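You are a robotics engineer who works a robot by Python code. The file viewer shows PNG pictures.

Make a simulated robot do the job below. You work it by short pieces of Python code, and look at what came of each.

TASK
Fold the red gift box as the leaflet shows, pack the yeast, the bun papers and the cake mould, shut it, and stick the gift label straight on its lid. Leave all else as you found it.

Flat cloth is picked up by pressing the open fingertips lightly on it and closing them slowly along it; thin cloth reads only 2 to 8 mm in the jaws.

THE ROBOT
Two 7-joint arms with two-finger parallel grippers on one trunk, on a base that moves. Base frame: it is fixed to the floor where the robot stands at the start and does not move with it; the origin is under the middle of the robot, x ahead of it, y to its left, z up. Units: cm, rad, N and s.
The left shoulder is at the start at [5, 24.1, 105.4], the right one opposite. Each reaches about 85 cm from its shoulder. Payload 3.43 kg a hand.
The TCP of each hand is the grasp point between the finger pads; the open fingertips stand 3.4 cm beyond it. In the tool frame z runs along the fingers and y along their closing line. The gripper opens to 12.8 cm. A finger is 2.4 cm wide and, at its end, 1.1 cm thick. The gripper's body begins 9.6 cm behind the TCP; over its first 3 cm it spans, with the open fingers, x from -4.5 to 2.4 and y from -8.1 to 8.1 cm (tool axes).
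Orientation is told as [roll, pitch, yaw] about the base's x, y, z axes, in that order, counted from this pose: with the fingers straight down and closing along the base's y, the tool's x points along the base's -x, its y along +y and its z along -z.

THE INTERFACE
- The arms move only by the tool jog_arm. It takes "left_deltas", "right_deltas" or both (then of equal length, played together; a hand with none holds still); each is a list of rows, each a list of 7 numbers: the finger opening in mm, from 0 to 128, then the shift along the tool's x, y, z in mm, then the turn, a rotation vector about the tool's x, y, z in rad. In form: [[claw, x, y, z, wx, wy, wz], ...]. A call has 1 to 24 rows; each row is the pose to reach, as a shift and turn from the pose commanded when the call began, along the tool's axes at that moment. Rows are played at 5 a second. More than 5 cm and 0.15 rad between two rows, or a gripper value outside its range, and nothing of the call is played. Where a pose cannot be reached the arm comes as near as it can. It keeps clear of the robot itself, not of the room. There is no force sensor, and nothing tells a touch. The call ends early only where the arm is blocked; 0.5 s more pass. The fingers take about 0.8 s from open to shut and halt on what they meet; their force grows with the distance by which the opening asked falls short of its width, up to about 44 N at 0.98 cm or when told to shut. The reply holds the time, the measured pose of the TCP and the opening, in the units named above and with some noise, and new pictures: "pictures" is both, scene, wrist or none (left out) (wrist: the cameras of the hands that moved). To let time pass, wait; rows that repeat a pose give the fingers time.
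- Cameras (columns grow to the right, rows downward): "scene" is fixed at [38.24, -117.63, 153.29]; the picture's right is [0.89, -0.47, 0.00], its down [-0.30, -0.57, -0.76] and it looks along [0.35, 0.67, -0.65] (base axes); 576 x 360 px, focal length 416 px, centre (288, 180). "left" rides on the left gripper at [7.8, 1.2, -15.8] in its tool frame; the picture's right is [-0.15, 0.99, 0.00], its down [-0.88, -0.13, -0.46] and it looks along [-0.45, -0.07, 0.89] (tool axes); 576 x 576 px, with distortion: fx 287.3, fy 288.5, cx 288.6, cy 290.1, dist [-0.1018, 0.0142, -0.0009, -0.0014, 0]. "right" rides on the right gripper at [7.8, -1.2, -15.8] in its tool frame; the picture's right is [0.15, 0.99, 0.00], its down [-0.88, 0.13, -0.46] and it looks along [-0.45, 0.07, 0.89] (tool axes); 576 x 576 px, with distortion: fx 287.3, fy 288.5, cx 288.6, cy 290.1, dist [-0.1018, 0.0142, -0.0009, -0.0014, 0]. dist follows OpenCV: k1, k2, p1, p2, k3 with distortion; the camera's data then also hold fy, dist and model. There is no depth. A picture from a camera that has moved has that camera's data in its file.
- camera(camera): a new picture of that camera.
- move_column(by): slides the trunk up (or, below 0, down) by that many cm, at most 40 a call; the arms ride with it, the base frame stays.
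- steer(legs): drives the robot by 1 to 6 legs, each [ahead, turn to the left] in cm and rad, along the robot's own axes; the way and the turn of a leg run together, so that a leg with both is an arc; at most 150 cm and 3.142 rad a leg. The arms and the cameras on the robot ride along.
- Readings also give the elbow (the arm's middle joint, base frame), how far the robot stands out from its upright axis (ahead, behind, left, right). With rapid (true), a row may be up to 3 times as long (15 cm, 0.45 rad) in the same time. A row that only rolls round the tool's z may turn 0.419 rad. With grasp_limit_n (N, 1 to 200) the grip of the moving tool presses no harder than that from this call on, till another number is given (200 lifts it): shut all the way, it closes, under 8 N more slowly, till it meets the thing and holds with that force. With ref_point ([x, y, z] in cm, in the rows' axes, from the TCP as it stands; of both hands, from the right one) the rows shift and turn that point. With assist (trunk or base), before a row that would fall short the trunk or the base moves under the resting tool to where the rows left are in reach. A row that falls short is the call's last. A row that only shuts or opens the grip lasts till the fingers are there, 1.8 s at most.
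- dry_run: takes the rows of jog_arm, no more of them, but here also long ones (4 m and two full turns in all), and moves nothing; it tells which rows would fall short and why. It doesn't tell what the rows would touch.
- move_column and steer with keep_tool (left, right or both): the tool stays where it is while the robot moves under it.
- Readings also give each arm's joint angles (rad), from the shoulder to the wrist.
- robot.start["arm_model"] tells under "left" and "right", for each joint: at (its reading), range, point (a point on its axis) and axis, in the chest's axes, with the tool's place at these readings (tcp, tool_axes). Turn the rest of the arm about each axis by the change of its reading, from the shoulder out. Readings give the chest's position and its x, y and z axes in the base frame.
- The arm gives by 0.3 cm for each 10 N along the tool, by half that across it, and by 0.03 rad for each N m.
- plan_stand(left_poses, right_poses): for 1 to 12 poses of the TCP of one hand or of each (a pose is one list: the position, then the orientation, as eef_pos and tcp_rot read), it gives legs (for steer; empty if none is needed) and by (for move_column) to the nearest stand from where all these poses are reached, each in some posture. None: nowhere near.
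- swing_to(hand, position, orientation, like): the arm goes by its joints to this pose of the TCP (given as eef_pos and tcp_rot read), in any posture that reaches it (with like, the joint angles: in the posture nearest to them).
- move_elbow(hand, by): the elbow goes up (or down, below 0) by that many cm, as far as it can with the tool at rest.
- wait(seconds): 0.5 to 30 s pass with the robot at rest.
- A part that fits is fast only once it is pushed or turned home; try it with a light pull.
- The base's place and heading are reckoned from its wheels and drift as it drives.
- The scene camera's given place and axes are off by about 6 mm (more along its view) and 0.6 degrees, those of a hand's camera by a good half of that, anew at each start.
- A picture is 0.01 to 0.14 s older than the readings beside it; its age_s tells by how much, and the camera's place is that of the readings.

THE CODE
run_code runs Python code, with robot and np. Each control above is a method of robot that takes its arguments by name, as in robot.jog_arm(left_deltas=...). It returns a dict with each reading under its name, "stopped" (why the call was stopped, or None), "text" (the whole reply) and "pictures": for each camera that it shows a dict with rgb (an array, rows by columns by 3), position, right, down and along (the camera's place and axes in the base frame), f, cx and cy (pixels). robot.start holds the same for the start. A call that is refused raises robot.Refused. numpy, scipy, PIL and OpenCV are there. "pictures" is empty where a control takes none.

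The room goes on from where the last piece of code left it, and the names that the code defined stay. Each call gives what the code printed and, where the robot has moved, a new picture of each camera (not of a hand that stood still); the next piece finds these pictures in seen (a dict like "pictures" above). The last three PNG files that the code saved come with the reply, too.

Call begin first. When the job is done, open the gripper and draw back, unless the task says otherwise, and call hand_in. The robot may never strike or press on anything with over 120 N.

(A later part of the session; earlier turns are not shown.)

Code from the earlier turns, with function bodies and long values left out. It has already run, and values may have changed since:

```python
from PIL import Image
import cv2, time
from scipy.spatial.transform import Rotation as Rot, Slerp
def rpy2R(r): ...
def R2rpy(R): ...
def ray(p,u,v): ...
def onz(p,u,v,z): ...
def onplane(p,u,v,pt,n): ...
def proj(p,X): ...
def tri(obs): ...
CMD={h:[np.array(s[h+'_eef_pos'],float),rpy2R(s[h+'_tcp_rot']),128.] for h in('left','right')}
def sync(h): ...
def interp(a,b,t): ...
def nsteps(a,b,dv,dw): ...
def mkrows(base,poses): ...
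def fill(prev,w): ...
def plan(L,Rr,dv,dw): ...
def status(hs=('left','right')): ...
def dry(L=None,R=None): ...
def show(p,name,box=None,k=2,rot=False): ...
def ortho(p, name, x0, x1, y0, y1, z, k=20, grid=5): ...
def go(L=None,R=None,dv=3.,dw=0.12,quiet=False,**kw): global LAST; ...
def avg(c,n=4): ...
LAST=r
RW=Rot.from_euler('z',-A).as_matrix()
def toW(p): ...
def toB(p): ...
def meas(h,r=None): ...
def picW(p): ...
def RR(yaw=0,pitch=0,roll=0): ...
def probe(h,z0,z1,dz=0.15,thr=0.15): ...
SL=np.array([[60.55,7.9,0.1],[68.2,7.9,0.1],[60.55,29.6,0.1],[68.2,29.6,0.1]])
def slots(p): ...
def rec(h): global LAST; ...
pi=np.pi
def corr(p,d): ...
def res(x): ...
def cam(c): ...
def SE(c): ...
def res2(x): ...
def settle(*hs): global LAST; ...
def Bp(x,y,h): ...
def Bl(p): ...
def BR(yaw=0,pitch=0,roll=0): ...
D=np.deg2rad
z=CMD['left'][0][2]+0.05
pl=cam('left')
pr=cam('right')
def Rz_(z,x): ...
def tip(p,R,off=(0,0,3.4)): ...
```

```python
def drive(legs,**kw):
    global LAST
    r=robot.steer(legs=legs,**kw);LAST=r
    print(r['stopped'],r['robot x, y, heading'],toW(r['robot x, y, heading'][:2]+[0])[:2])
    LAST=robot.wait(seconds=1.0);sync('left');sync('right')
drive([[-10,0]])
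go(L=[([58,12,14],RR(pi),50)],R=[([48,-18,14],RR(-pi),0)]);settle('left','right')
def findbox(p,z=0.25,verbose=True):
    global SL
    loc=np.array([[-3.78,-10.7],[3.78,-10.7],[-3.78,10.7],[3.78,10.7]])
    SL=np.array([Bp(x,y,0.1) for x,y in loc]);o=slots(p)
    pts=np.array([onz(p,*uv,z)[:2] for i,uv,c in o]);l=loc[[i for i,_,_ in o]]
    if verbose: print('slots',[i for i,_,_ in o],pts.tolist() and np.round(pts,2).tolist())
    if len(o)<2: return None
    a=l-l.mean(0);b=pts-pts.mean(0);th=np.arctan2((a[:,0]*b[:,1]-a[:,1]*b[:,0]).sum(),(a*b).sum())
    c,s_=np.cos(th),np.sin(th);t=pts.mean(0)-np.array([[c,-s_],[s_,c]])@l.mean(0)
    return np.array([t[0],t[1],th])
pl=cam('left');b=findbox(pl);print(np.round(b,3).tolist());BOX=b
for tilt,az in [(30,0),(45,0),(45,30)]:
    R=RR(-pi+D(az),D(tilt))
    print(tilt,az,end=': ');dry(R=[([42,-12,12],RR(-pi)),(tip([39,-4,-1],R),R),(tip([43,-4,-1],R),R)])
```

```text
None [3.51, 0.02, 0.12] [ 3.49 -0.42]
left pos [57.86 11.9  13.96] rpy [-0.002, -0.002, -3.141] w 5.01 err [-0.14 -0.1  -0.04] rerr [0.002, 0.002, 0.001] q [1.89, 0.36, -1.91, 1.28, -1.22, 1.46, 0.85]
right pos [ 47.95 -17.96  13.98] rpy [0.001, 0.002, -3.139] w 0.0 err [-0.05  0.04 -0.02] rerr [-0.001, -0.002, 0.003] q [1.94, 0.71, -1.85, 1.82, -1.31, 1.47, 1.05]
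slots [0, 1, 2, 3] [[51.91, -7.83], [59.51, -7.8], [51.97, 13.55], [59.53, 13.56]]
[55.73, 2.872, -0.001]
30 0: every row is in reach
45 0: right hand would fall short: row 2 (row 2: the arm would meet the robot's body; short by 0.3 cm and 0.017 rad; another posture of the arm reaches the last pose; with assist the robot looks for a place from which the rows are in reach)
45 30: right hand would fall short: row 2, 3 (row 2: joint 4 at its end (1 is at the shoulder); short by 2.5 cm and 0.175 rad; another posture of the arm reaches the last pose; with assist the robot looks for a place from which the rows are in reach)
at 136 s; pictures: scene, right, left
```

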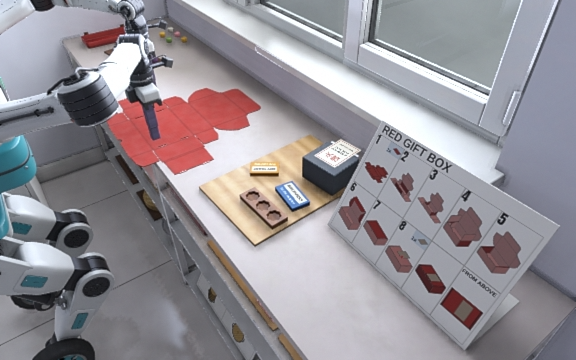

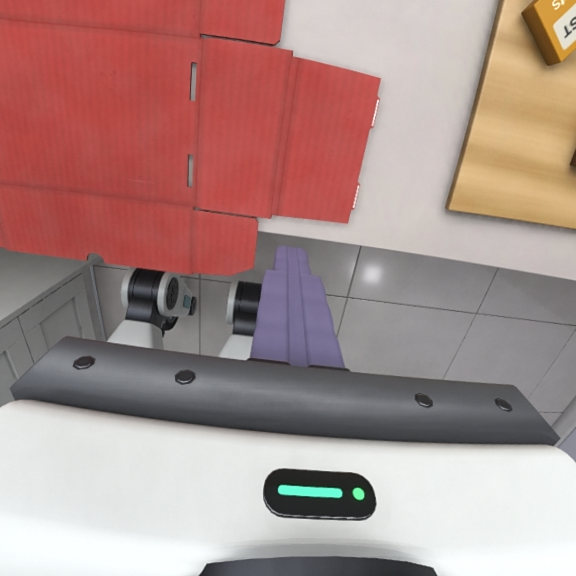

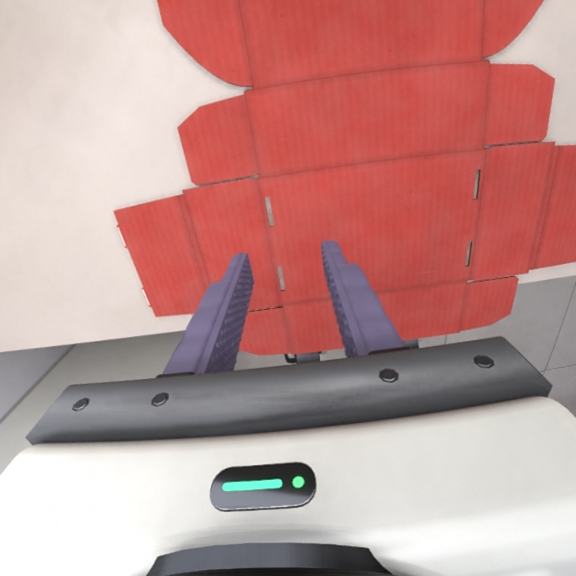

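```python
def Tm(R=np.eye(3),t=(0,0,0)):
    M=np.eye(4);M[:3,:3]=R;M[:3,3]=t;return M
def rot(ax,deg): return Rot.from_euler(ax,deg,degrees=True).as_matrix()
def child(P,origin,az,ang): return P@Tm(t=(origin[0],origin[1],0))@Tm(rot('z',az))@Tm(rot('y',-ang))
ANG=dict(F=0,B=0,FL=0,FR=0,BL=0,BR=0,L=0,R=0,L1=0,R1=0,L2=0,R2=0,lid=0,tuck=0,lL=0,lR=0)
def model(a=None,box=None,M0=None):
    a={**ANG,**(a or {})};box=BOX if box is None else box
    B=Tm(rot('z',np.rad2deg(box[2])),(box[0],box[1],0.2))
    if M0 is not None: B=B@M0
    T={};G={}
    def rect(l,w,w2=None): w2=w2 or w;return [(0,-w),(l,-w2),(l,w2),(0,w)]
    T['bot']=B;G['bot']=[(-7.25,-11.25),(7.25,-11.25),(7.25,11.25),(-7.25,11.25)]
    T['F']=child(B,(-7.25,0),180,a['F']);G['F']=rect(7.5,11)
    T['B']=child(B,(7.25,0),0,a['B']);G['B']=rect(7.6,11)
    ear=[(0,0.3),(6.2,0.3),(6.7,0.8),(6.7,5.7),(4.2,7.0),(0,7.25)]
    flap=[(0,0.25),(1.2,0.5),(2.4,1.1),(4.4,3.0),(6.6,6.2),(6.6,11.1),(0,13.4)]
    for n,par,sg,w,g in(('FL','F',-1,11,ear),('FR','F',1,11,ear),('BL','B',1,11,ear),('BR','B',-1,11,ear)):
        T[n]=child(T[par],(0,sg*w),90*sg,a[n]);G[n]=[(t,-sg*s_) for t,s_ in g]
    T['lid']=child(T['B'],(7.6,0),0,a['lid']);G['lid']=rect(14.1,10.25)
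    T['tuck']=child(T['lid'],(14.1,0),0,a['tuck']);G['tuck']=[(0,-9.75),(5.2,-9.75),(6.5,-9.2),(7.1,-7.9),(7.1,7.9),(6.5,9.2),(5.2,9.75),(0,9.75)]
    for n,sg in(('lL',1),('lR',-1)):
        T[n]=child(T['lid'],(0,sg*10.25),90*sg,a[n]);G[n]=[(t,-sg*s_) for t,s_ in flap]
    for n,sg in(('L',1),('R',-1)):
        T[n]=child(B,(0,sg*11.25),90*sg,a[n]);G[n]=rect(7.7,7.35)
        T[n+'1']=child(T[n],(7.7,0),0,a[n+'1']);G[n+'1']=rect(0.65,6.95)
        T[n+'2']=child(T[n+'1'],(0.65,0),0,a[n+'2']);G[n+'2']=rect(7.25,6.95,6.65)
    return T,{n:np.array([(T[n]@[x,y,0,1])[:3] for x,y in G[n]]) for n in G}
def overlay(p,name,a=None,box=None,k=2,crop=None,M0=None,only=None):
    im=cv2.resize(p['rgb'],None,fx=k,fy=k,interpolation=cv2.INTER_CUBIC)
    for n,P in model(a,box,M0)[1].items():
        if only and n not in only: continue
        for i in range(len(P)):
            X=np.linspace(P[i],P[(i+1)%len(P)],12);d=X-p['position'];ok=(d@p['along'])>0.55*np.linalg.norm(d,axis=1)
            if ok.sum()>1: cv2.polylines(im,[((proj(p,X[ok])+.5)*k-.5).round().astype(np.int32)],False,(0,255,255),1,cv2.LINE_AA)
    if crop: im=im[int(crop[1]*k):int(crop[3]*k),int(crop[0]*k):int(crop[2]*k)]
    Image.fromarray(im).save(name)
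def press(h,p,R,w,depth=0.45,zc=3.70):
    k={'left':'L','right':'R'}[h];p=np.array(p,float)
    go(**{k:[([p[0],p[1],zc+1.0],R,w)]},dv=2,quiet=True);settle(h)
    go(**{k:[([p[0],p[1],zc-depth],R,w)]},dv=0.4)
press('left',Bp(3,5,0),BR(pi),60)
Rf=BR(-pi,D(38));UC=(1.2,0,3.4)
def arcF(ph,r=5.5,y=-5): 
    ph=D(ph);return tip(Bp(-7.25-r*np.cos(ph)-0.25*np.sin(ph),y,0.2+r*np.sin(ph)-0.25*np.cos(ph)),Rf,UC)
go(R=[(tip(Bp(-15.8,-6,5),Rf,UC),Rf,0),(tip(Bp(-15.8,-5,-2),Rf,UC),)],dv=2)
go(R=[(arcF(t),) for t in range(-20,46,8)],dv=0.8)
```

```text
left pos [58.62  7.85  3.76] rpy [0.001, 0.008, 3.141] w 5.95 err [-0.12 -0.01  0.51] rerr [-0.001, -0.008, 0.001] q [1.72, 0.23, -1.98, 1.19, -1.29, 1.28, 0.89]
right pos [36.81 -2.13  0.06] rpy [-0.004, 0.666, 3.135] w 0.0 err [-0.07 -0.02  0.12] rerr [0.003, -0.003, -0.003] q [1.69, -0.03, -2.15, 2.28, -2.34, 1.56, 2.48]
right pos [41.24 -2.26  5.66] rpy [0.0, 0.66, 3.137] w 0.0 err [-0.06 -0.15 -0.12] rerr [0.0, 0.003, -0.003] q [1.84, 0.1, -2.04, 2.26, -2.19, 1.46, 2.28]
at 145 s; pictures: scene, right, left
```

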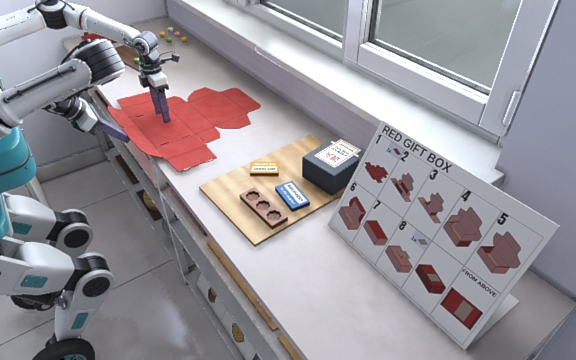

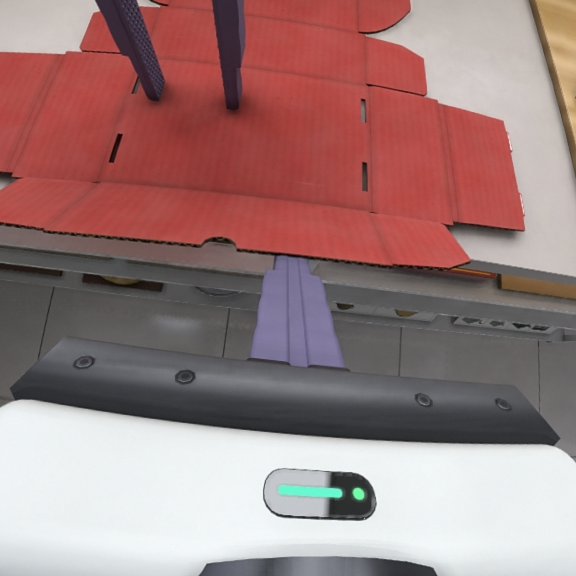

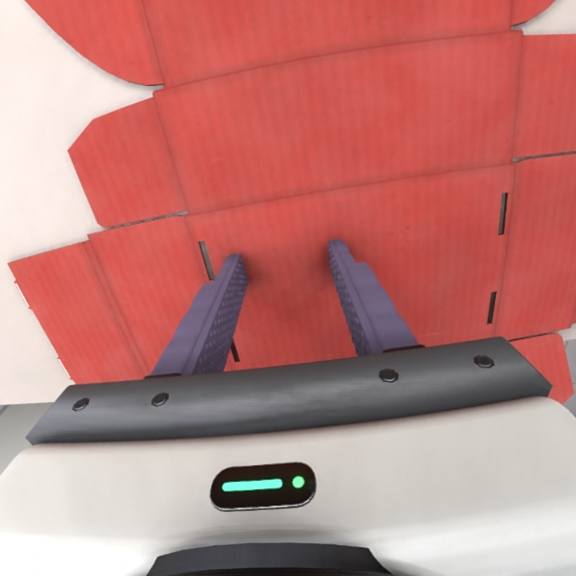

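```python
status()
pr=cam('right');pl=cam('left')
overlay(pr,'a.png',dict(F=44),k=2.5,crop=(0,0,576,340))
overlay(pl,'b.png',dict(F=44),k=2,crop=(0,0,576,400))
overlay(cam('scene'),'c.png',dict(F=44),k=6,crop=(80,70,280,190))
```

```text
left pos [58.73  7.78  4.03] rpy [0.002, 0.005, -3.136] w 5.96 err [-0.01 -0.09  0.78] rerr [-0.002, -0.005, 0.007] q [1.72, 0.22, -1.98, 1.18, -1.28, 1.28, 0.89]
right pos [41.24 -2.26  5.66] rpy [0.0, 0.66, 3.137] w 0.0 err [-0.06 -0.15 -0.12] rerr [0.0, 0.003, -0.003] q [1.84, 0.1, -2.04, 2.26, -2.19, 1.46, 2.28]
at 145 s; pictures: a.png, b.png, c.png
```

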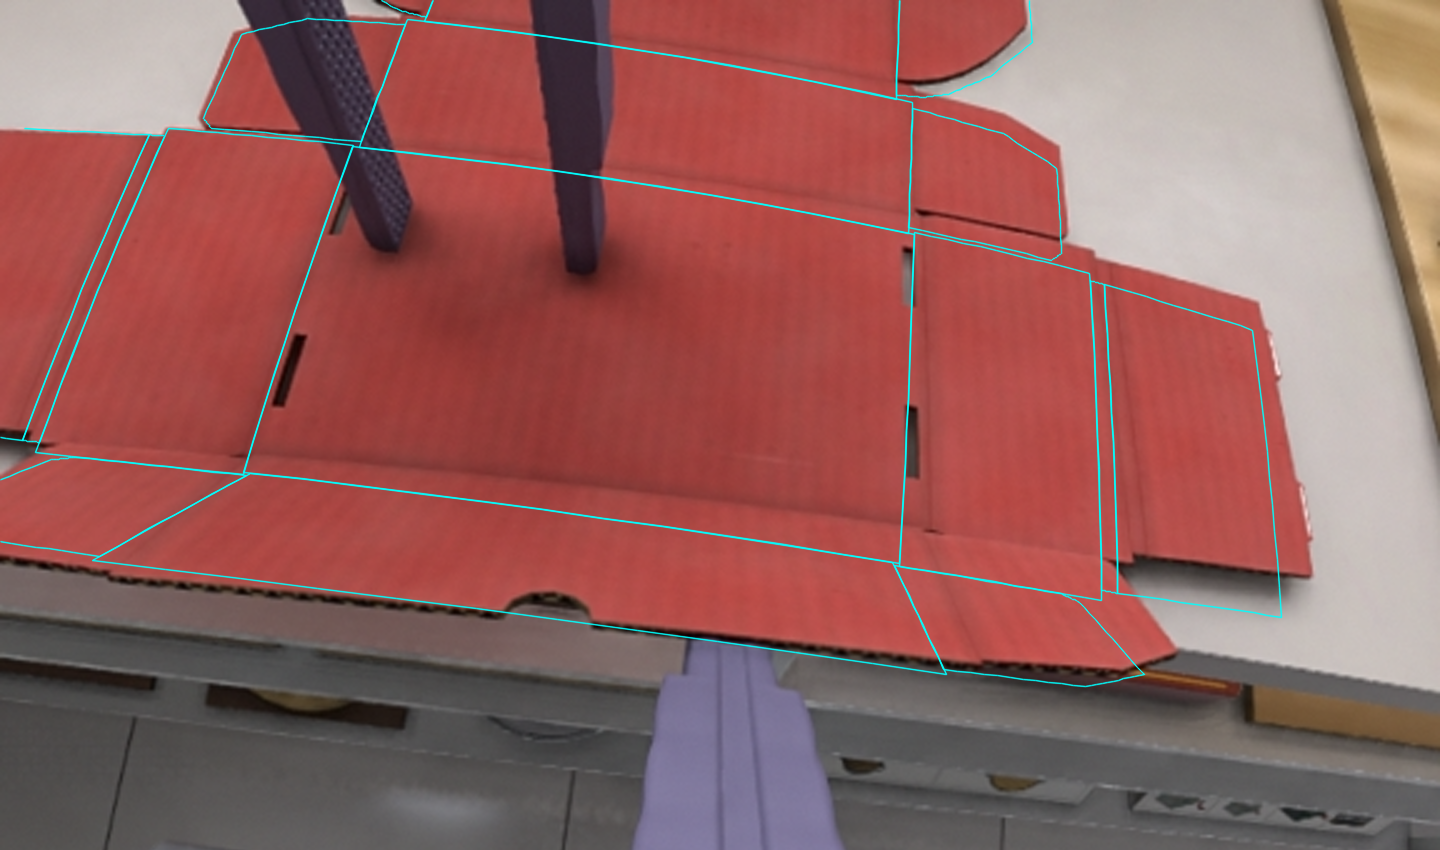

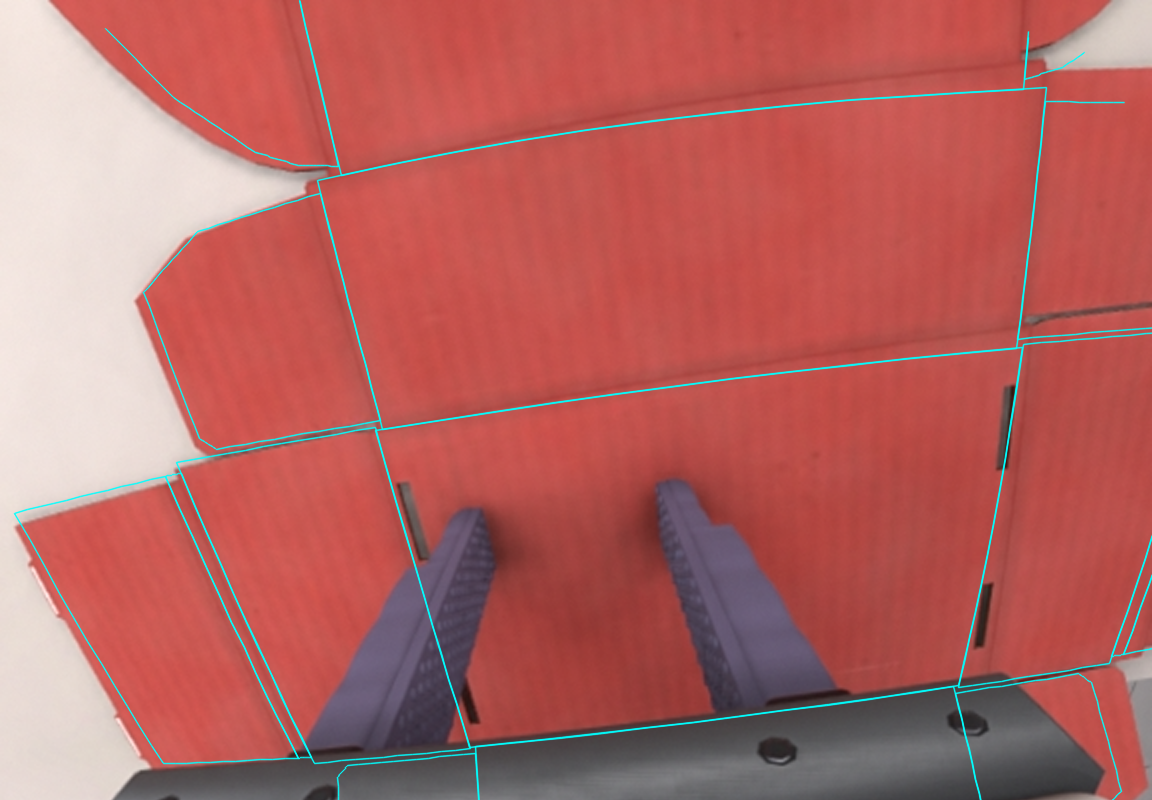

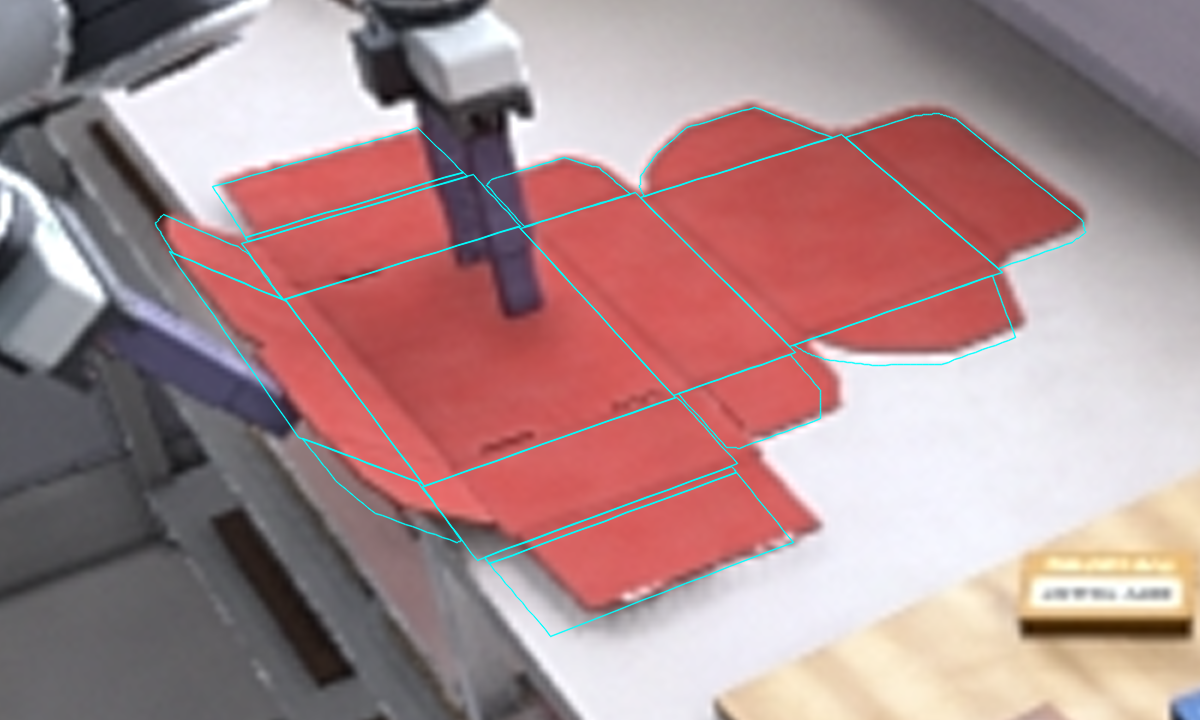

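```python
go(R=[(arcF(30),),(arcF(20,9),)],dv=0.8)
pr=cam('right');pl=cam('left')
b=findbox(pr);print(np.round(b,3).tolist());b=findbox(pl);print(np.round(b,3).tolist());BOX=b
overlay(pr,'a.png',dict(F=20),k=2.5,crop=(0,0,576,340))
```

```text
right pos [36.82 -2.11  5.01] rpy [-0.004, 0.662, 3.136] w 0.0 err [-0.07 -0.    0.03] rerr [0.003, 0.001, -0.002] q [1.8, 0.01, -2.04, 2.34, -2.2, 1.56, 2.44]
slots [0, 1, 2] [[52.67, -8.1], [60.32, -7.88], [52.1, 13.44]]
[56.193, 2.752, 0.027]
slots [0, 1] [[52.5, -8.07], [60.16, -7.83]]
[56.004, 2.745, 0.03]
at 147 s; pictures: scene, right, a.png
```

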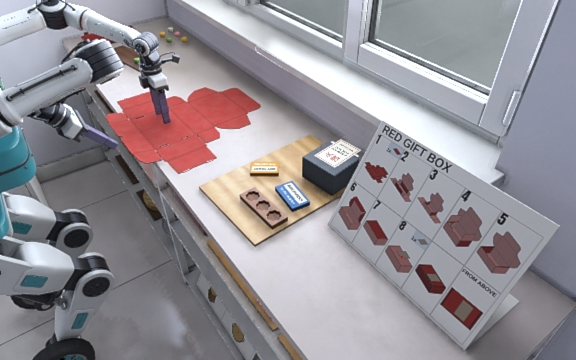

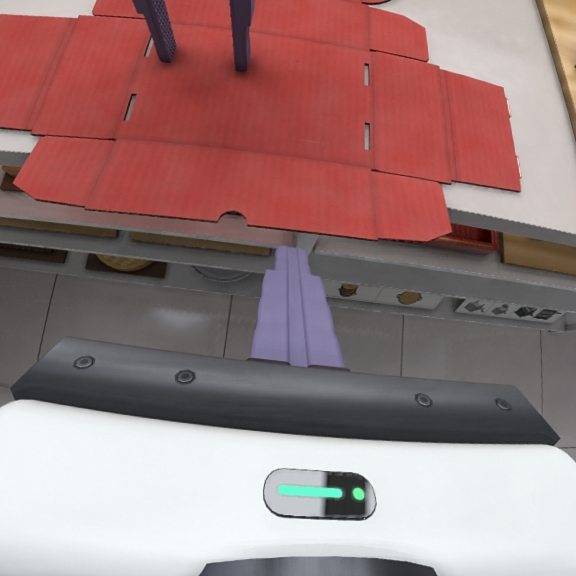

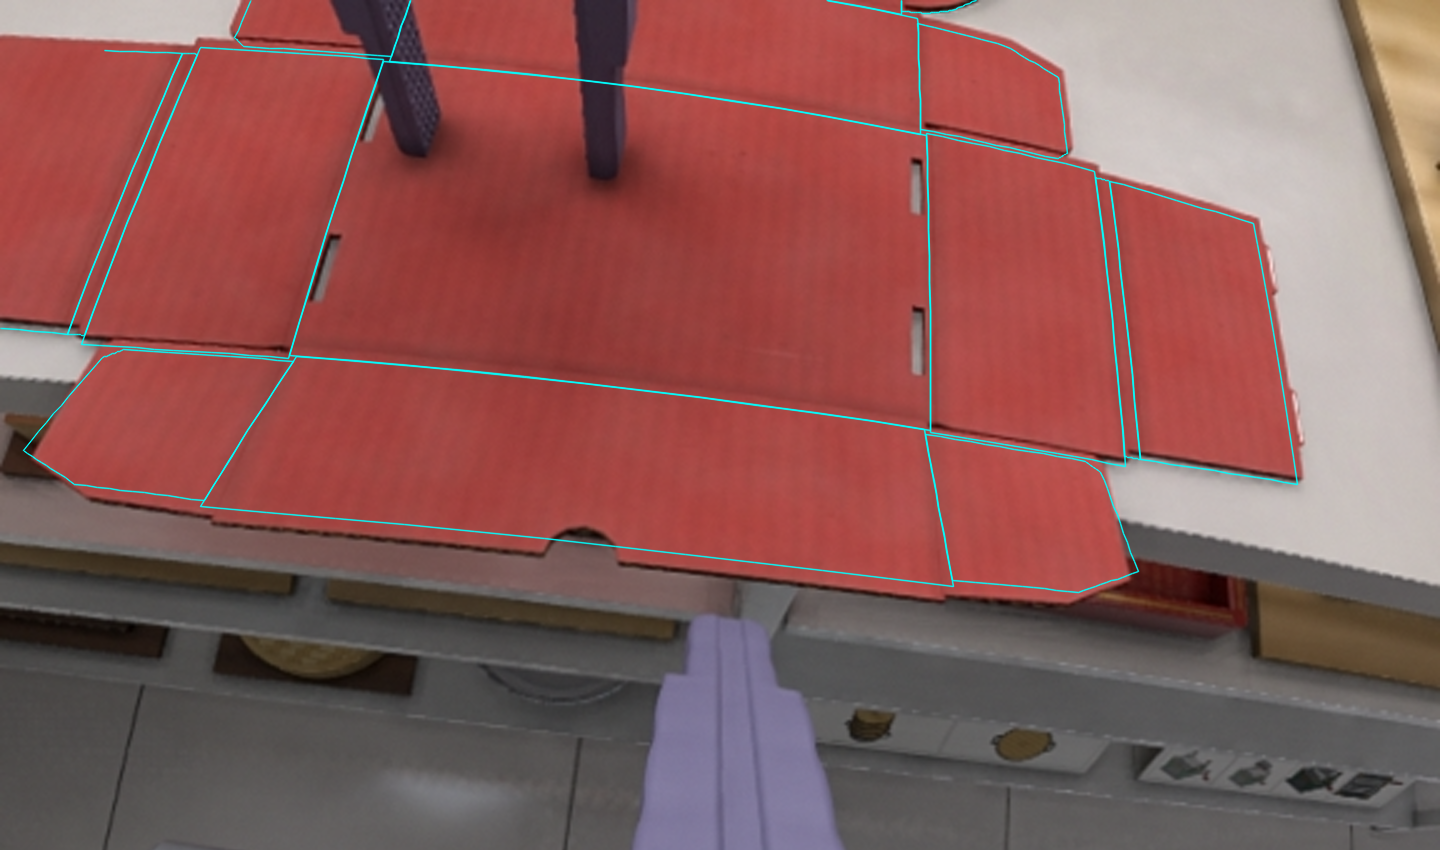

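```python
BOX=np.array([56.1,2.75,0.028])
go(L=[(CMD['left'][0]+[0,0,2],)],quiet=True)
press('left',Bp(-0.5,1.5,0),BR(pi),120,depth=0.55)
Rf=BR(-pi,D(38))
go(R=[(tip(Bp(-16.3,-4,2),Rf,UC),Rf,0),(tip(Bp(-15.8,-4,-0.5),Rf,UC),)],dv=2,quiet=True)
go(R=[(arcF(t,y=-4),) for t in range(-5,91,8)],dv=0.8)
status(['left'])
overlay(cam('right'),'a.png',dict(F=91),k=2,crop=(0,0,576,340))
```

```text
left pos [55.47  4.26  3.83] rpy [0.002, 0.002, -3.117] w 11.99 err [-0.08  0.02  0.68] rerr [-0.002, -0.002, -0.003] q [1.73, 0.18, -1.98, 1.28, -1.3, 1.26, 1.05]
right pos [45.03 -1.72  7.51] rpy [-0.002, 0.66, -3.124] w 0.0 err [ 0.02 -0.15 -0.06] rerr [0.002, 0.003, -0.009] q [1.91, 0.15, -2.04, 2.17, -2.14, 1.35, 2.14]
left pos [55.62  4.33  3.67] rpy [-0.001, 0.007, -3.113] w 11.99 err [0.07 0.09 0.52] rerr [0.001, -0.007, 0.001] q [1.74, 0.18, -1.98, 1.28, -1.3, 1.26, 1.06]
at 155 s; pictures: scene, right, left, a.png
```

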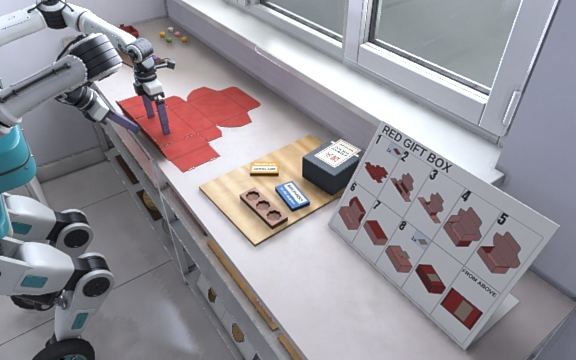

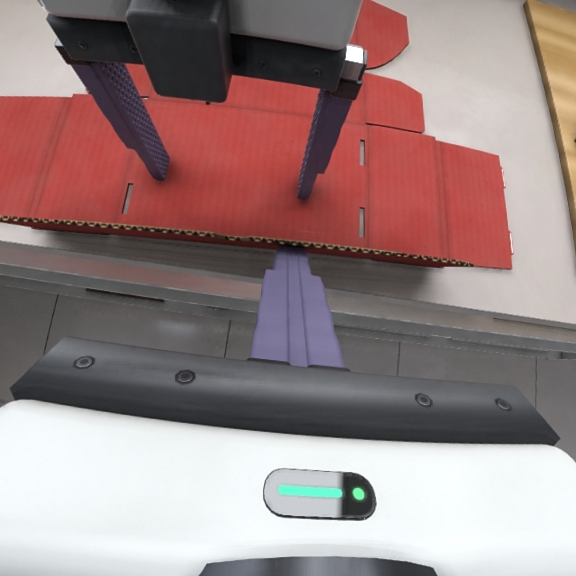

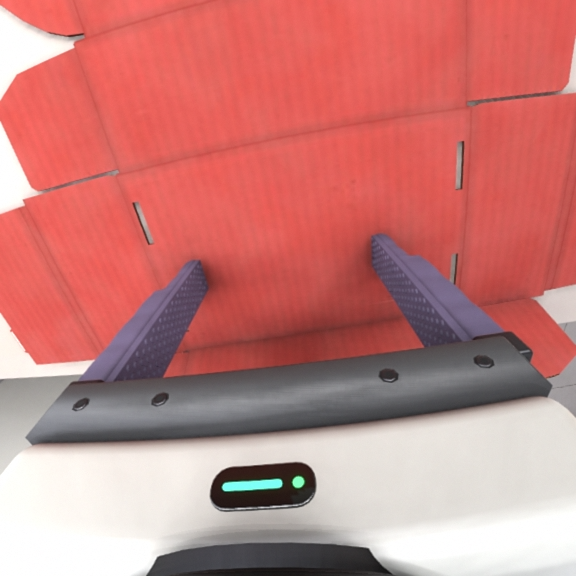

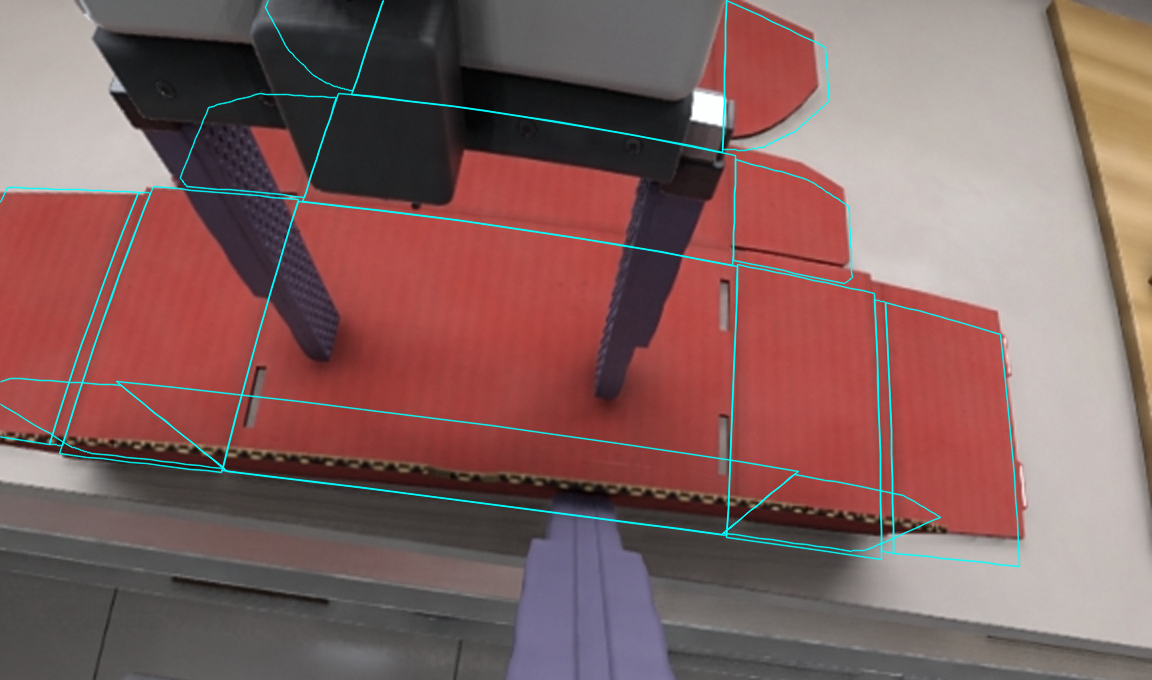

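```python
b=findbox(cam('left'));print(np.round(b,3).tolist());BOX=b
def pang(p,uv,n,a=None,edge=None,rng=(-20,200)):
    # angle of crease n for which the free edge passes closest to pixel uv
    best=[]
    for t in np.arange(*rng,0.5):
        P=model({**(a or {}),n:t})[1][edge[0] if edge else n];i,j=(edge[1:] if edge else (1,2))
        q=proj(p,np.linspace(P[i],P[j],60));best.append((np.min(np.linalg.norm(q-uv,axis=1)),t))
    best=np.array(best);k=[i for i in range(1,len(best)-1) if best[i,0]<3 and best[i,0]<=best[max(0,i-12):i+12,0].min()]
    return best[k][:,::-1].tolist()
go(R=[(arcF(t,y=-4),) for t in (90,98,106,114,122)],dv=0.8)
p1=cam('right')
go(R=[(arcF(t,y=-4),) for t in (110,95,80,65)],dv=1.0)
p2=cam('right');b=findbox(cam('left'));print(np.round(b,3).tolist());BOX=b
overlay(p1,'a.png',dict(F=122),k=2,crop=(0,0,576,340))
overlay(p2,'b.png',dict(F=90),k=2,crop=(0,0,576,340))
```

```text
slots [1, 3] [[60.89, -7.62], [59.56, 13.82]]
[56.453, 2.866, 0.062]
right pos [49.32 -1.65  7.22] rpy [-0.003, 0.662, -3.12] w 0.0 err [ 0.2  -0.16  0.28] rerr [0.002, 0.001, -0.005] q [1.89, 0.18, -2.07, 2.05, -2.16, 1.26, 2.03]
right pos [44.03 -1.88  6.98] rpy [-0.003, 0.665, -3.122] w 0.0 err [ 0.15 -0.07 -0.04] rerr [0.002, -0.002, -0.007] q [1.9, 0.14, -2.04, 2.21, -2.16, 1.37, 2.18]
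slots [1, 3] [[60.91, -7.63], [59.58, 13.81]]
[56.472, 2.857, 0.062]
at 159 s; pictures: scene, right, a.png, b.png
```

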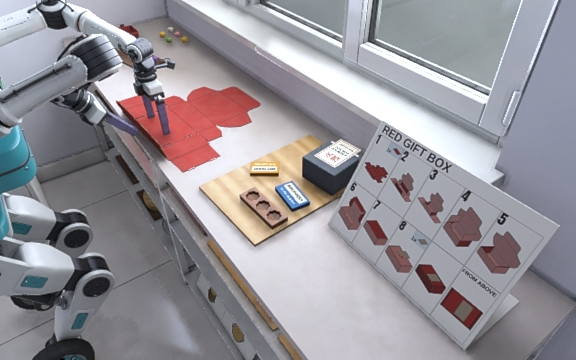

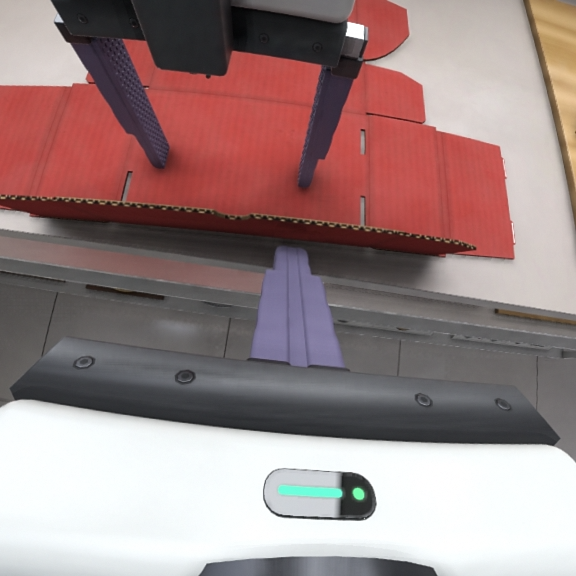

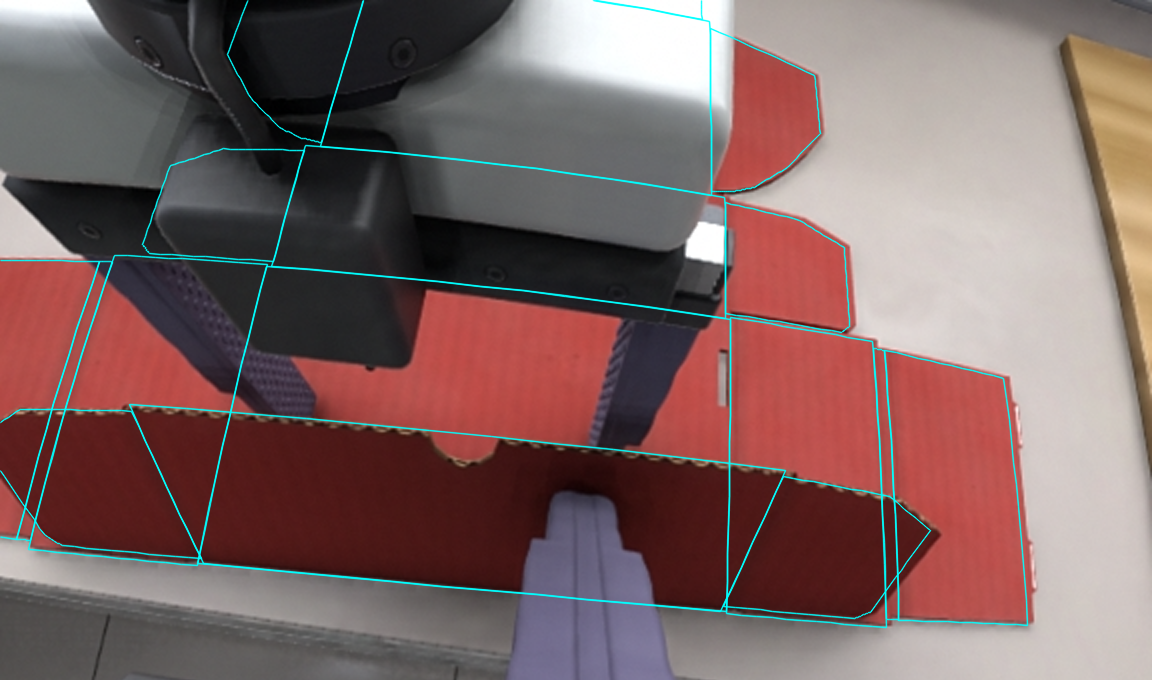

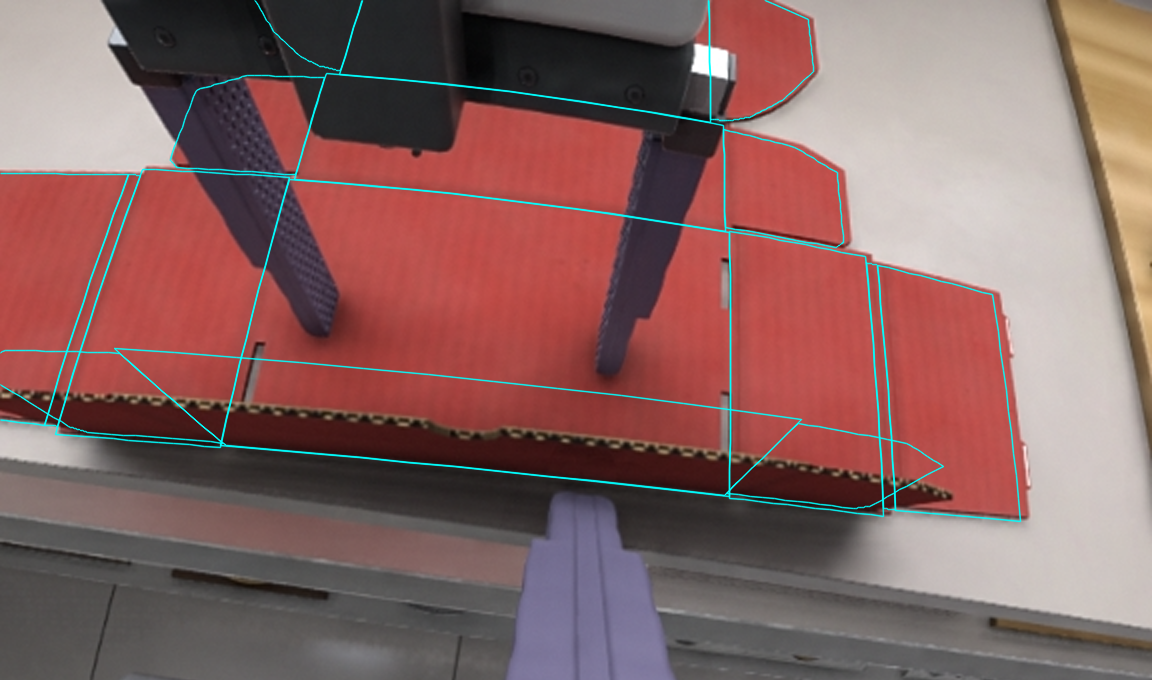

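```python
print(pang(p2,(300,222),'F'),pang(p1,(330,227.5),'F'))
LAST=robot.wait(seconds=10);p3=cam('right')
show(p2,'a.png',(200,190,400,260),5);show(p3,'b.png',(200,190,400,260),5)
```

```text
[[77.5, 2.8818570224902165]] [[121.5, 1.188041477624258], [190.0, 0.8513031131669808]]
at 169 s; pictures: scene, a.png, b.png
```

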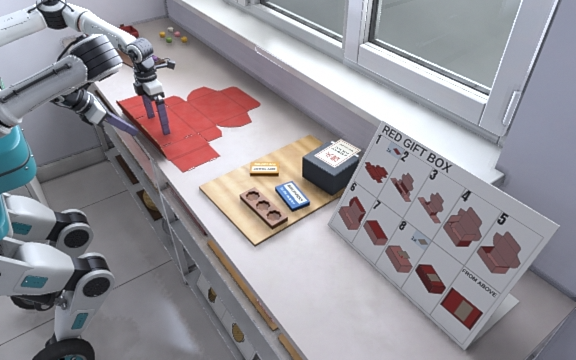

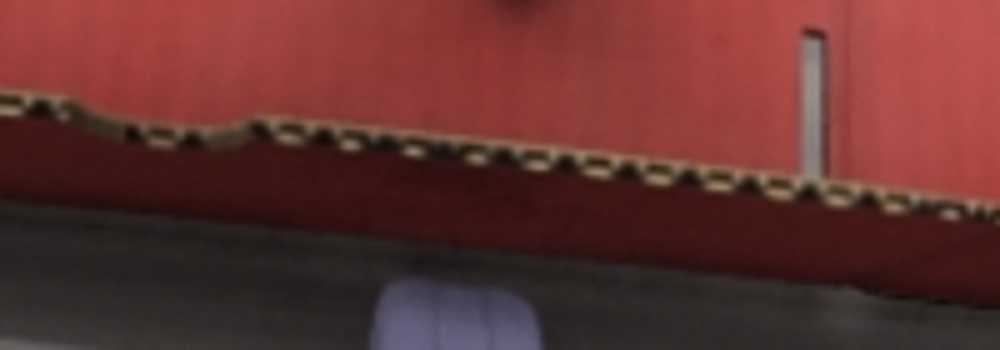

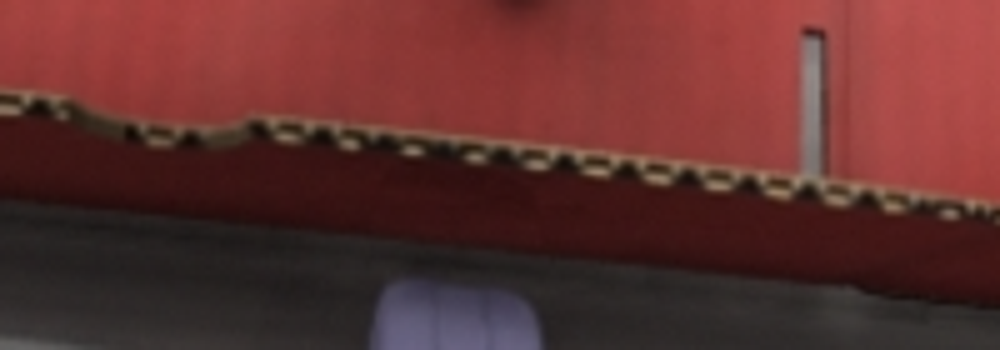

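```python
go(L=[(CMD['left'][0]+[0,0,2],)],quiet=True)
press('left',Bp(2,0.5,0),BR(pi),120,depth=0.55)
b=findbox(cam('left'));print(np.round(b,3).tolist());BOX=b
Rf=BR(-pi,D(38))
go(R=[(arcF(t,y=-3),Rf) for t in (70,85,100,110,120,128,135)],dv=0.8)
p1=cam('right')
go(R=[(arcF(t,y=-3),) for t in (120,105,90,75,65)],dv=1.0)
p2=cam('right');b=findbox(cam('left'));print(np.round(b,3).tolist());BOX=b
overlay(p1,'a.png',dict(F=135),k=2,crop=(0,0,576,340))
overlay(p2,'b.png',dict(F=88),k=2,crop=(0,0,576,340))
```

```text
left pos [58.35  3.52  3.81] rpy [0.0, -0.003, -3.075] w 11.98 err [-0.08  0.04  0.66] rerr [-0.0, 0.003, 0.004] q [1.7, 0.11, -1.96, 1.09, -1.27, 1.31, 0.98]
slots [1, 3] [[60.96, -7.52], [59.68, 13.81]]
[56.547, 2.92, 0.06]
right pos [50.1  -0.48  6.46] rpy [0.0, 0.67, -3.091] w 0.0 err [-0.06 -0.01  0.25] rerr [0.0, -0.007, -0.01] q [1.87, 0.16, -2.07, 2.0, -2.18, 1.23, 2.0]
right pos [43.86 -0.96  7.24] rpy [-0.001, 0.667, -3.091] w 0.0 err [-0.05 -0.11  0.22] rerr [0.001, -0.004, -0.009] q [1.89, 0.13, -2.04, 2.19, -2.18, 1.36, 2.16]
slots [1, 3] [[61.28, -7.61], [59.87, 13.82]]
[56.801, 2.858, 0.066]
at 177 s; pictures: scene, right, left, a.png, b.png
```

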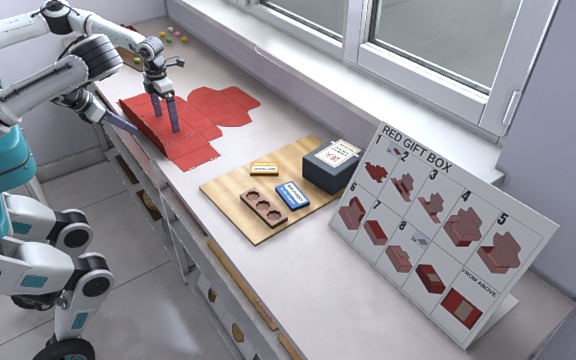

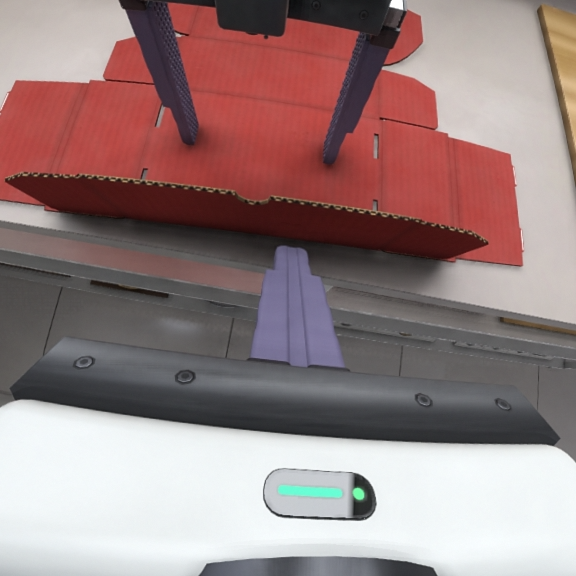

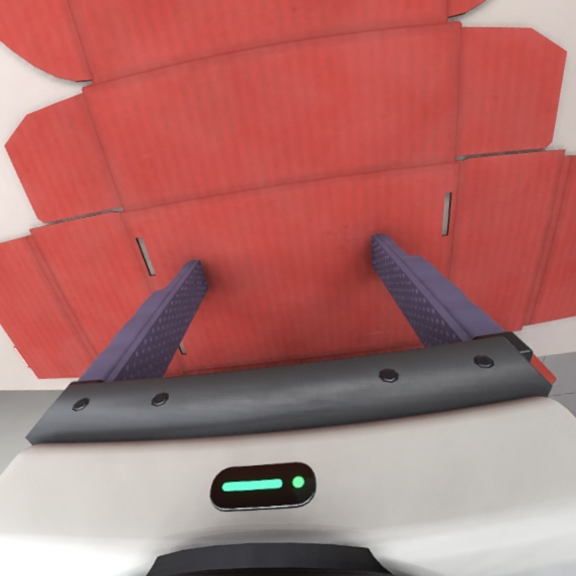

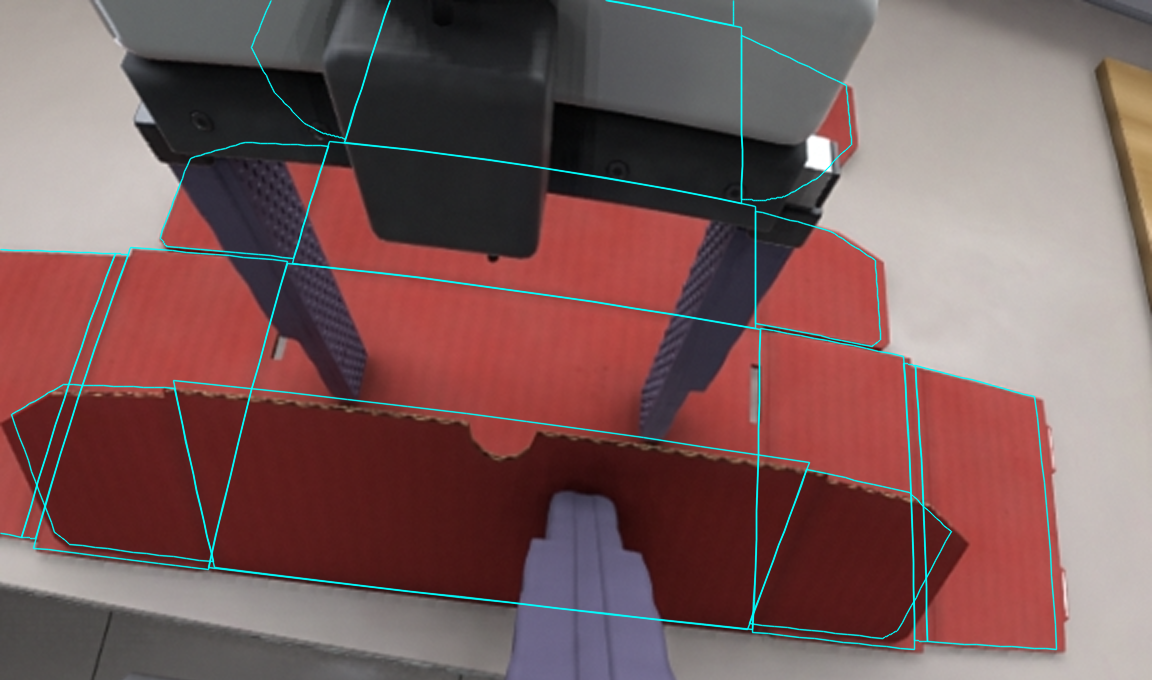

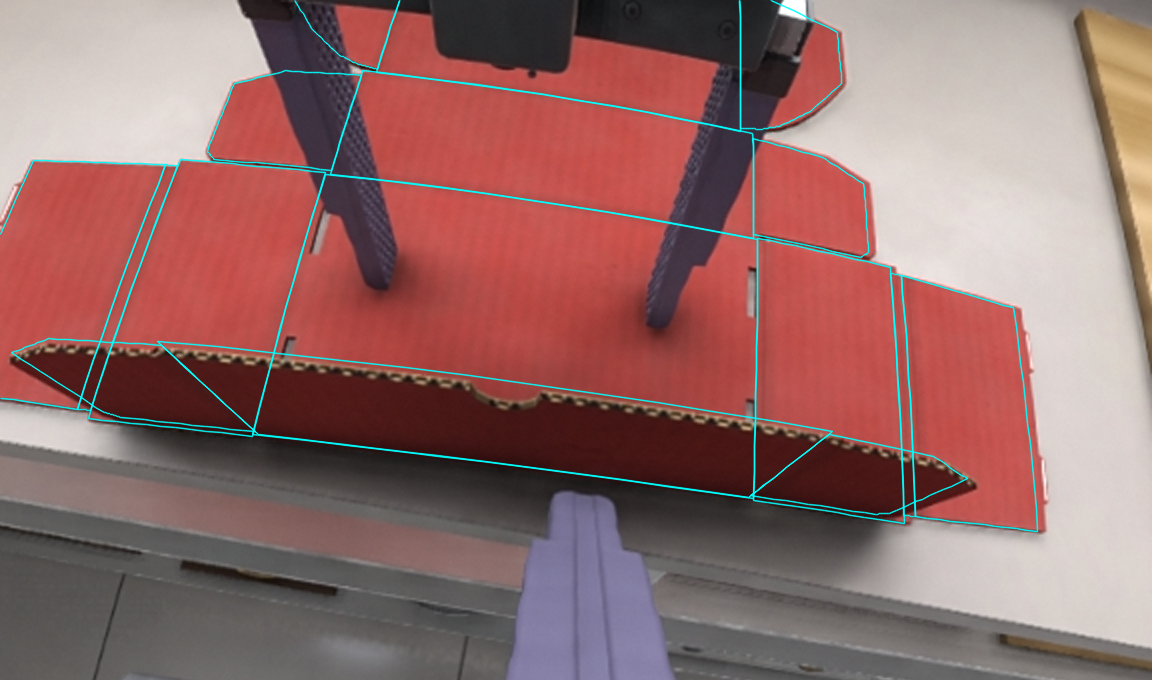

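```python
ANG['F']=86
def boxpts(x,y,z,d=0.6):
    g=[np.linspace(a,b,max(2,int(np.ceil((b-a)/d))+1)) for a,b in(x,y,z)]
    P=np.stack(np.meshgrid(*g,indexing='ij'),-1).reshape(-1,3)
    m=np.zeros(len(P),bool)
    for i,(a,b) in enumerate((x,y,z)): m|=np.isclose(P[:,i],a)|np.isclose(P[:,i],b)
    return P[m]
def grip_pts(h,w):
    w=w/20;cy=1.2 if h=='left' else -1.2
    G={}
    for n,sg in(('f+',1),('f-',-1)):
        P=np.r_[boxpts((-1.2,1.2),(w,w+1.1),(0.4,3.4),0.3),boxpts((-1.2,1.2),(w,w+1.7),(-9.6,0.4),0.3)];G[n]=P*[1,sg,1]
    G['body']=np.r_[boxpts((-2.4,2.4),(-8.1,8.1),(-12.6,-9.6)),boxpts((-3,3),(-7.5,7.5),(-17,-12.6)),boxpts((-4.6,-2.4),(-2.2,2.2),(-15.5,-9.6))]
    G['cam']=np.r_[boxpts((5.8,10.3),(cy-2.3,cy+2.3),(-19.5,-15)),boxpts((3,8),(-1.5,1.5),(-20.5,-17.5))]
    G['wrist']=boxpts((-4.5,4.5),(-4.5,4.5),(-28,-17),1.0)
    return G
def polydist(Q,poly):
    poly=np.array(poly,float);d=np.full(len(Q),1e9);ins=np.zeros(len(Q),bool)
    for i in range(len(poly)):
        a,b=poly[i],poly[(i+1)%len(poly)];e=b-a;t=np.clip(((Q-a)@e)/(e@e),0,1);d=np.minimum(d,np.linalg.norm(Q-a-t[:,None]*e,axis=1))
        if a[1]!=b[1]: ins^=((a[1]>Q[:,1])!=(b[1]>Q[:,1]))&(Q[:,0]<a[0]+(Q[:,1]-a[1])*e[0]/e[1])
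    return np.where(ins,0,d)
def clear(h,p,R,w,a=None,box=None,M0=None,lim=1.5,skip=()):
    T,PP=model(a,box,M0);out={}
    for g,P in grip_pts(h,w).items():
        X=P@R.T+p
        dt=np.where(X[:,0]>46.8,X[:,2],np.hypot(46.8-X[:,0],np.maximum(X[:,2],0))).min()
        if dt<lim: out[g+':table']=round(float(dt),1)
        for n in T:
            if n in skip: continue
            Ti=np.linalg.inv(T[n]);Q=X@Ti[:3,:3].T+Ti[:3,3];poly=(PP[n]@Ti[:3,:3].T+Ti[:3,3])[:,:2]
            m=np.abs(Q[:,2])<lim+0.2
            if not m.any(): continue
            d=np.hypot(polydist(Q[m,:2],poly),np.maximum(np.abs(Q[m,2])-0.15,0)).min()
            if d<lim: out[g+':'+n]=round(float(d),1)
    return out
def pinchB(ph,s0,y0,beta,camside,box=None,sg=1):
    T=model(dict(B=ph),box)[0]['B'];es,ey,en=T[:3,0],sg*T[:3,1],T[:3,2];b=D(beta)
    R=Rz_(-(np.sin(b)*es+np.cos(b)*ey),camside*(np.cos(b)*es-np.sin(b)*ey))
    return tip(T[:3,3]+s0*es+y0*ey,R),R
bq=np.array([54,8,pi/2])
for s0,y0,beta,cs in[(3,10.3,45,1),(3,10.3,45,-1),(4,10.3,40,1),(4,10.3,40,-1),(5,10,33,1),(5,10,33,-1)]:
    print(s0,y0,beta,cs)
    for ph in(0,135):
        p,R=pinchB(ph,s0,y0,beta,cs,bq);print('  ',ph,{k:v for k,v in clear('left',p,R,3,dict(B=ph),bq,lim=2).items() if k[0]!='f' or k[3:] not in('B','BL')})
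```

```text
3 10.3 45 1
   0 {'f+:lL': 1.1, 'f-:lL': 1.1, 'body:lL': 1.0}
   135 {'f+:bot': 0.5, 'f+:lL': 1.1, 'f+:L': 0.5, 'f-:bot': 1.5, 'f-:lL': 1.1, 'f-:L': 1.5, 'body:FL': 0.1, 'body:lL': 1.0, 'body:L2': 1.5}
3 10.3 45 -1
   0 {'f+:lL': 1.1, 'f-:lL': 1.1, 'body:lL': 0.0}
   135 {'f+:bot': 1.5, 'f+:lL': 1.1, 'f+:L': 1.5, 'f-:bot': 0.5, 'f-:lL': 1.1, 'f-:L': 0.5, 'body:FL': 0.1, 'body:lL': 0.0, 'body:L2': 1.5}
4 10.3 40 1
   0 {'f+:lid': 1.6, 'f+:lL': 0.9, 'f-:lid': 1.6, 'f-:lL': 0.9, 'body:lL': 1.9}
   135 {'f+:bot': 1.1, 'f+:lid': 1.6, 'f+:lL': 0.9, 'f+:L': 1.2, 'f-:lid': 1.6, 'f-:lL': 0.9, 'body:FL': 1.0, 'body:lL': 1.9, 'body:L2': 1.6}
4 10.3 40 -1
   0 {'f+:lid': 1.6, 'f+:lL': 0.9, 'f-:lid': 1.6, 'f-:lL': 0.9, 'body:lL': 0.5}
   135 {'f+:lid': 1.6, 'f+:lL': 0.9, 'f-:bot': 1.1, 'f-:lid': 1.6, 'f-:lL': 0.9, 'f-:L': 1.2, 'body:FL': 1.0, 'body:lL': 0.5, 'body:L2': 1.6}
5 10 33 1
   0 {'f+:lid': 0.9, 'f+:lL': 0.5, 'f-:lid': 0.9, 'f-:lL': 0.5}
   135 {'f+:bot': 1.8, 'f+:lid': 0.9, 'f+:lL': 0.5, 'f+:L': 1.9, 'f-:lid': 0.9, 'f-:lL': 0.5, 'body:FL': 1.9, 'body:L2': 1.2}
5 10 33 -1
   0 {'f+:lid': 0.9, 'f+:lL': 0.5, 'f-:lid': 0.9, 'f-:lL': 0.5, 'body:lL': 1.5}
   135 {'f+:lid': 0.9, 'f+:lL': 0.5, 'f-:bot': 1.8, 'f-:lid': 0.9, 'f-:lL': 0.5, 'f-:L': 1.9, 'body:FL': 1.9, 'body:lL': 1.5, 'body:L2': 1.2}
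at 177 s; pictures: none, as the robot has not moved
```

```python
go(L=[(CMD['left'][0]+[0,0,9],),([52,22,20],)],quiet=True)
def foldpath(phs,v0,v1,uc=54.5,beta=36):
    return [pinchB(ph,4.5,9.7,beta,1,np.array([uc,v0+(v1-v0)*np.clip((ph-30)/105,0,1),-pi/2]),sg=-1) for ph in phs]
for v1 in(-5,-15):
    W=foldpath([0,20,40,60,80,100,120,135],7,v1)
    pre=(W[0][0]-6*W[0][1][:,2],W[0][1])
    dry(R=[([38,-20,10],RR(-pi,D(40))),pre]+W)
r=robot.plan_stand(right_poses=[list(toB(p))+list(R2rpy(RW.T@R)) for p,R in [pre]+W]);print(r['text'])
```

```text
right hand would fall short: row 1, 2, 3, 4, 5, 6, 7 (row 1: joint 4 at its end (1 is at the shoulder); short by 9.8 cm and 0.035 rad; the last pose is in reach with the trunk moved by 5.0 cm; with assist the robot looks for a place from which the rows are in reach)
right hand would fall short: row 1, 2, 3, 4, 5, 6, 7, 8 (row 1: joint 4 at its end (1 is at the shoulder); short by 9.8 cm and 0.035 rad; another posture of the arm reaches the last pose; with assist the robot looks for a place from which the rows are in reach)
legs: []
by: 10.0
at 180 s; pictures: scene, left
```

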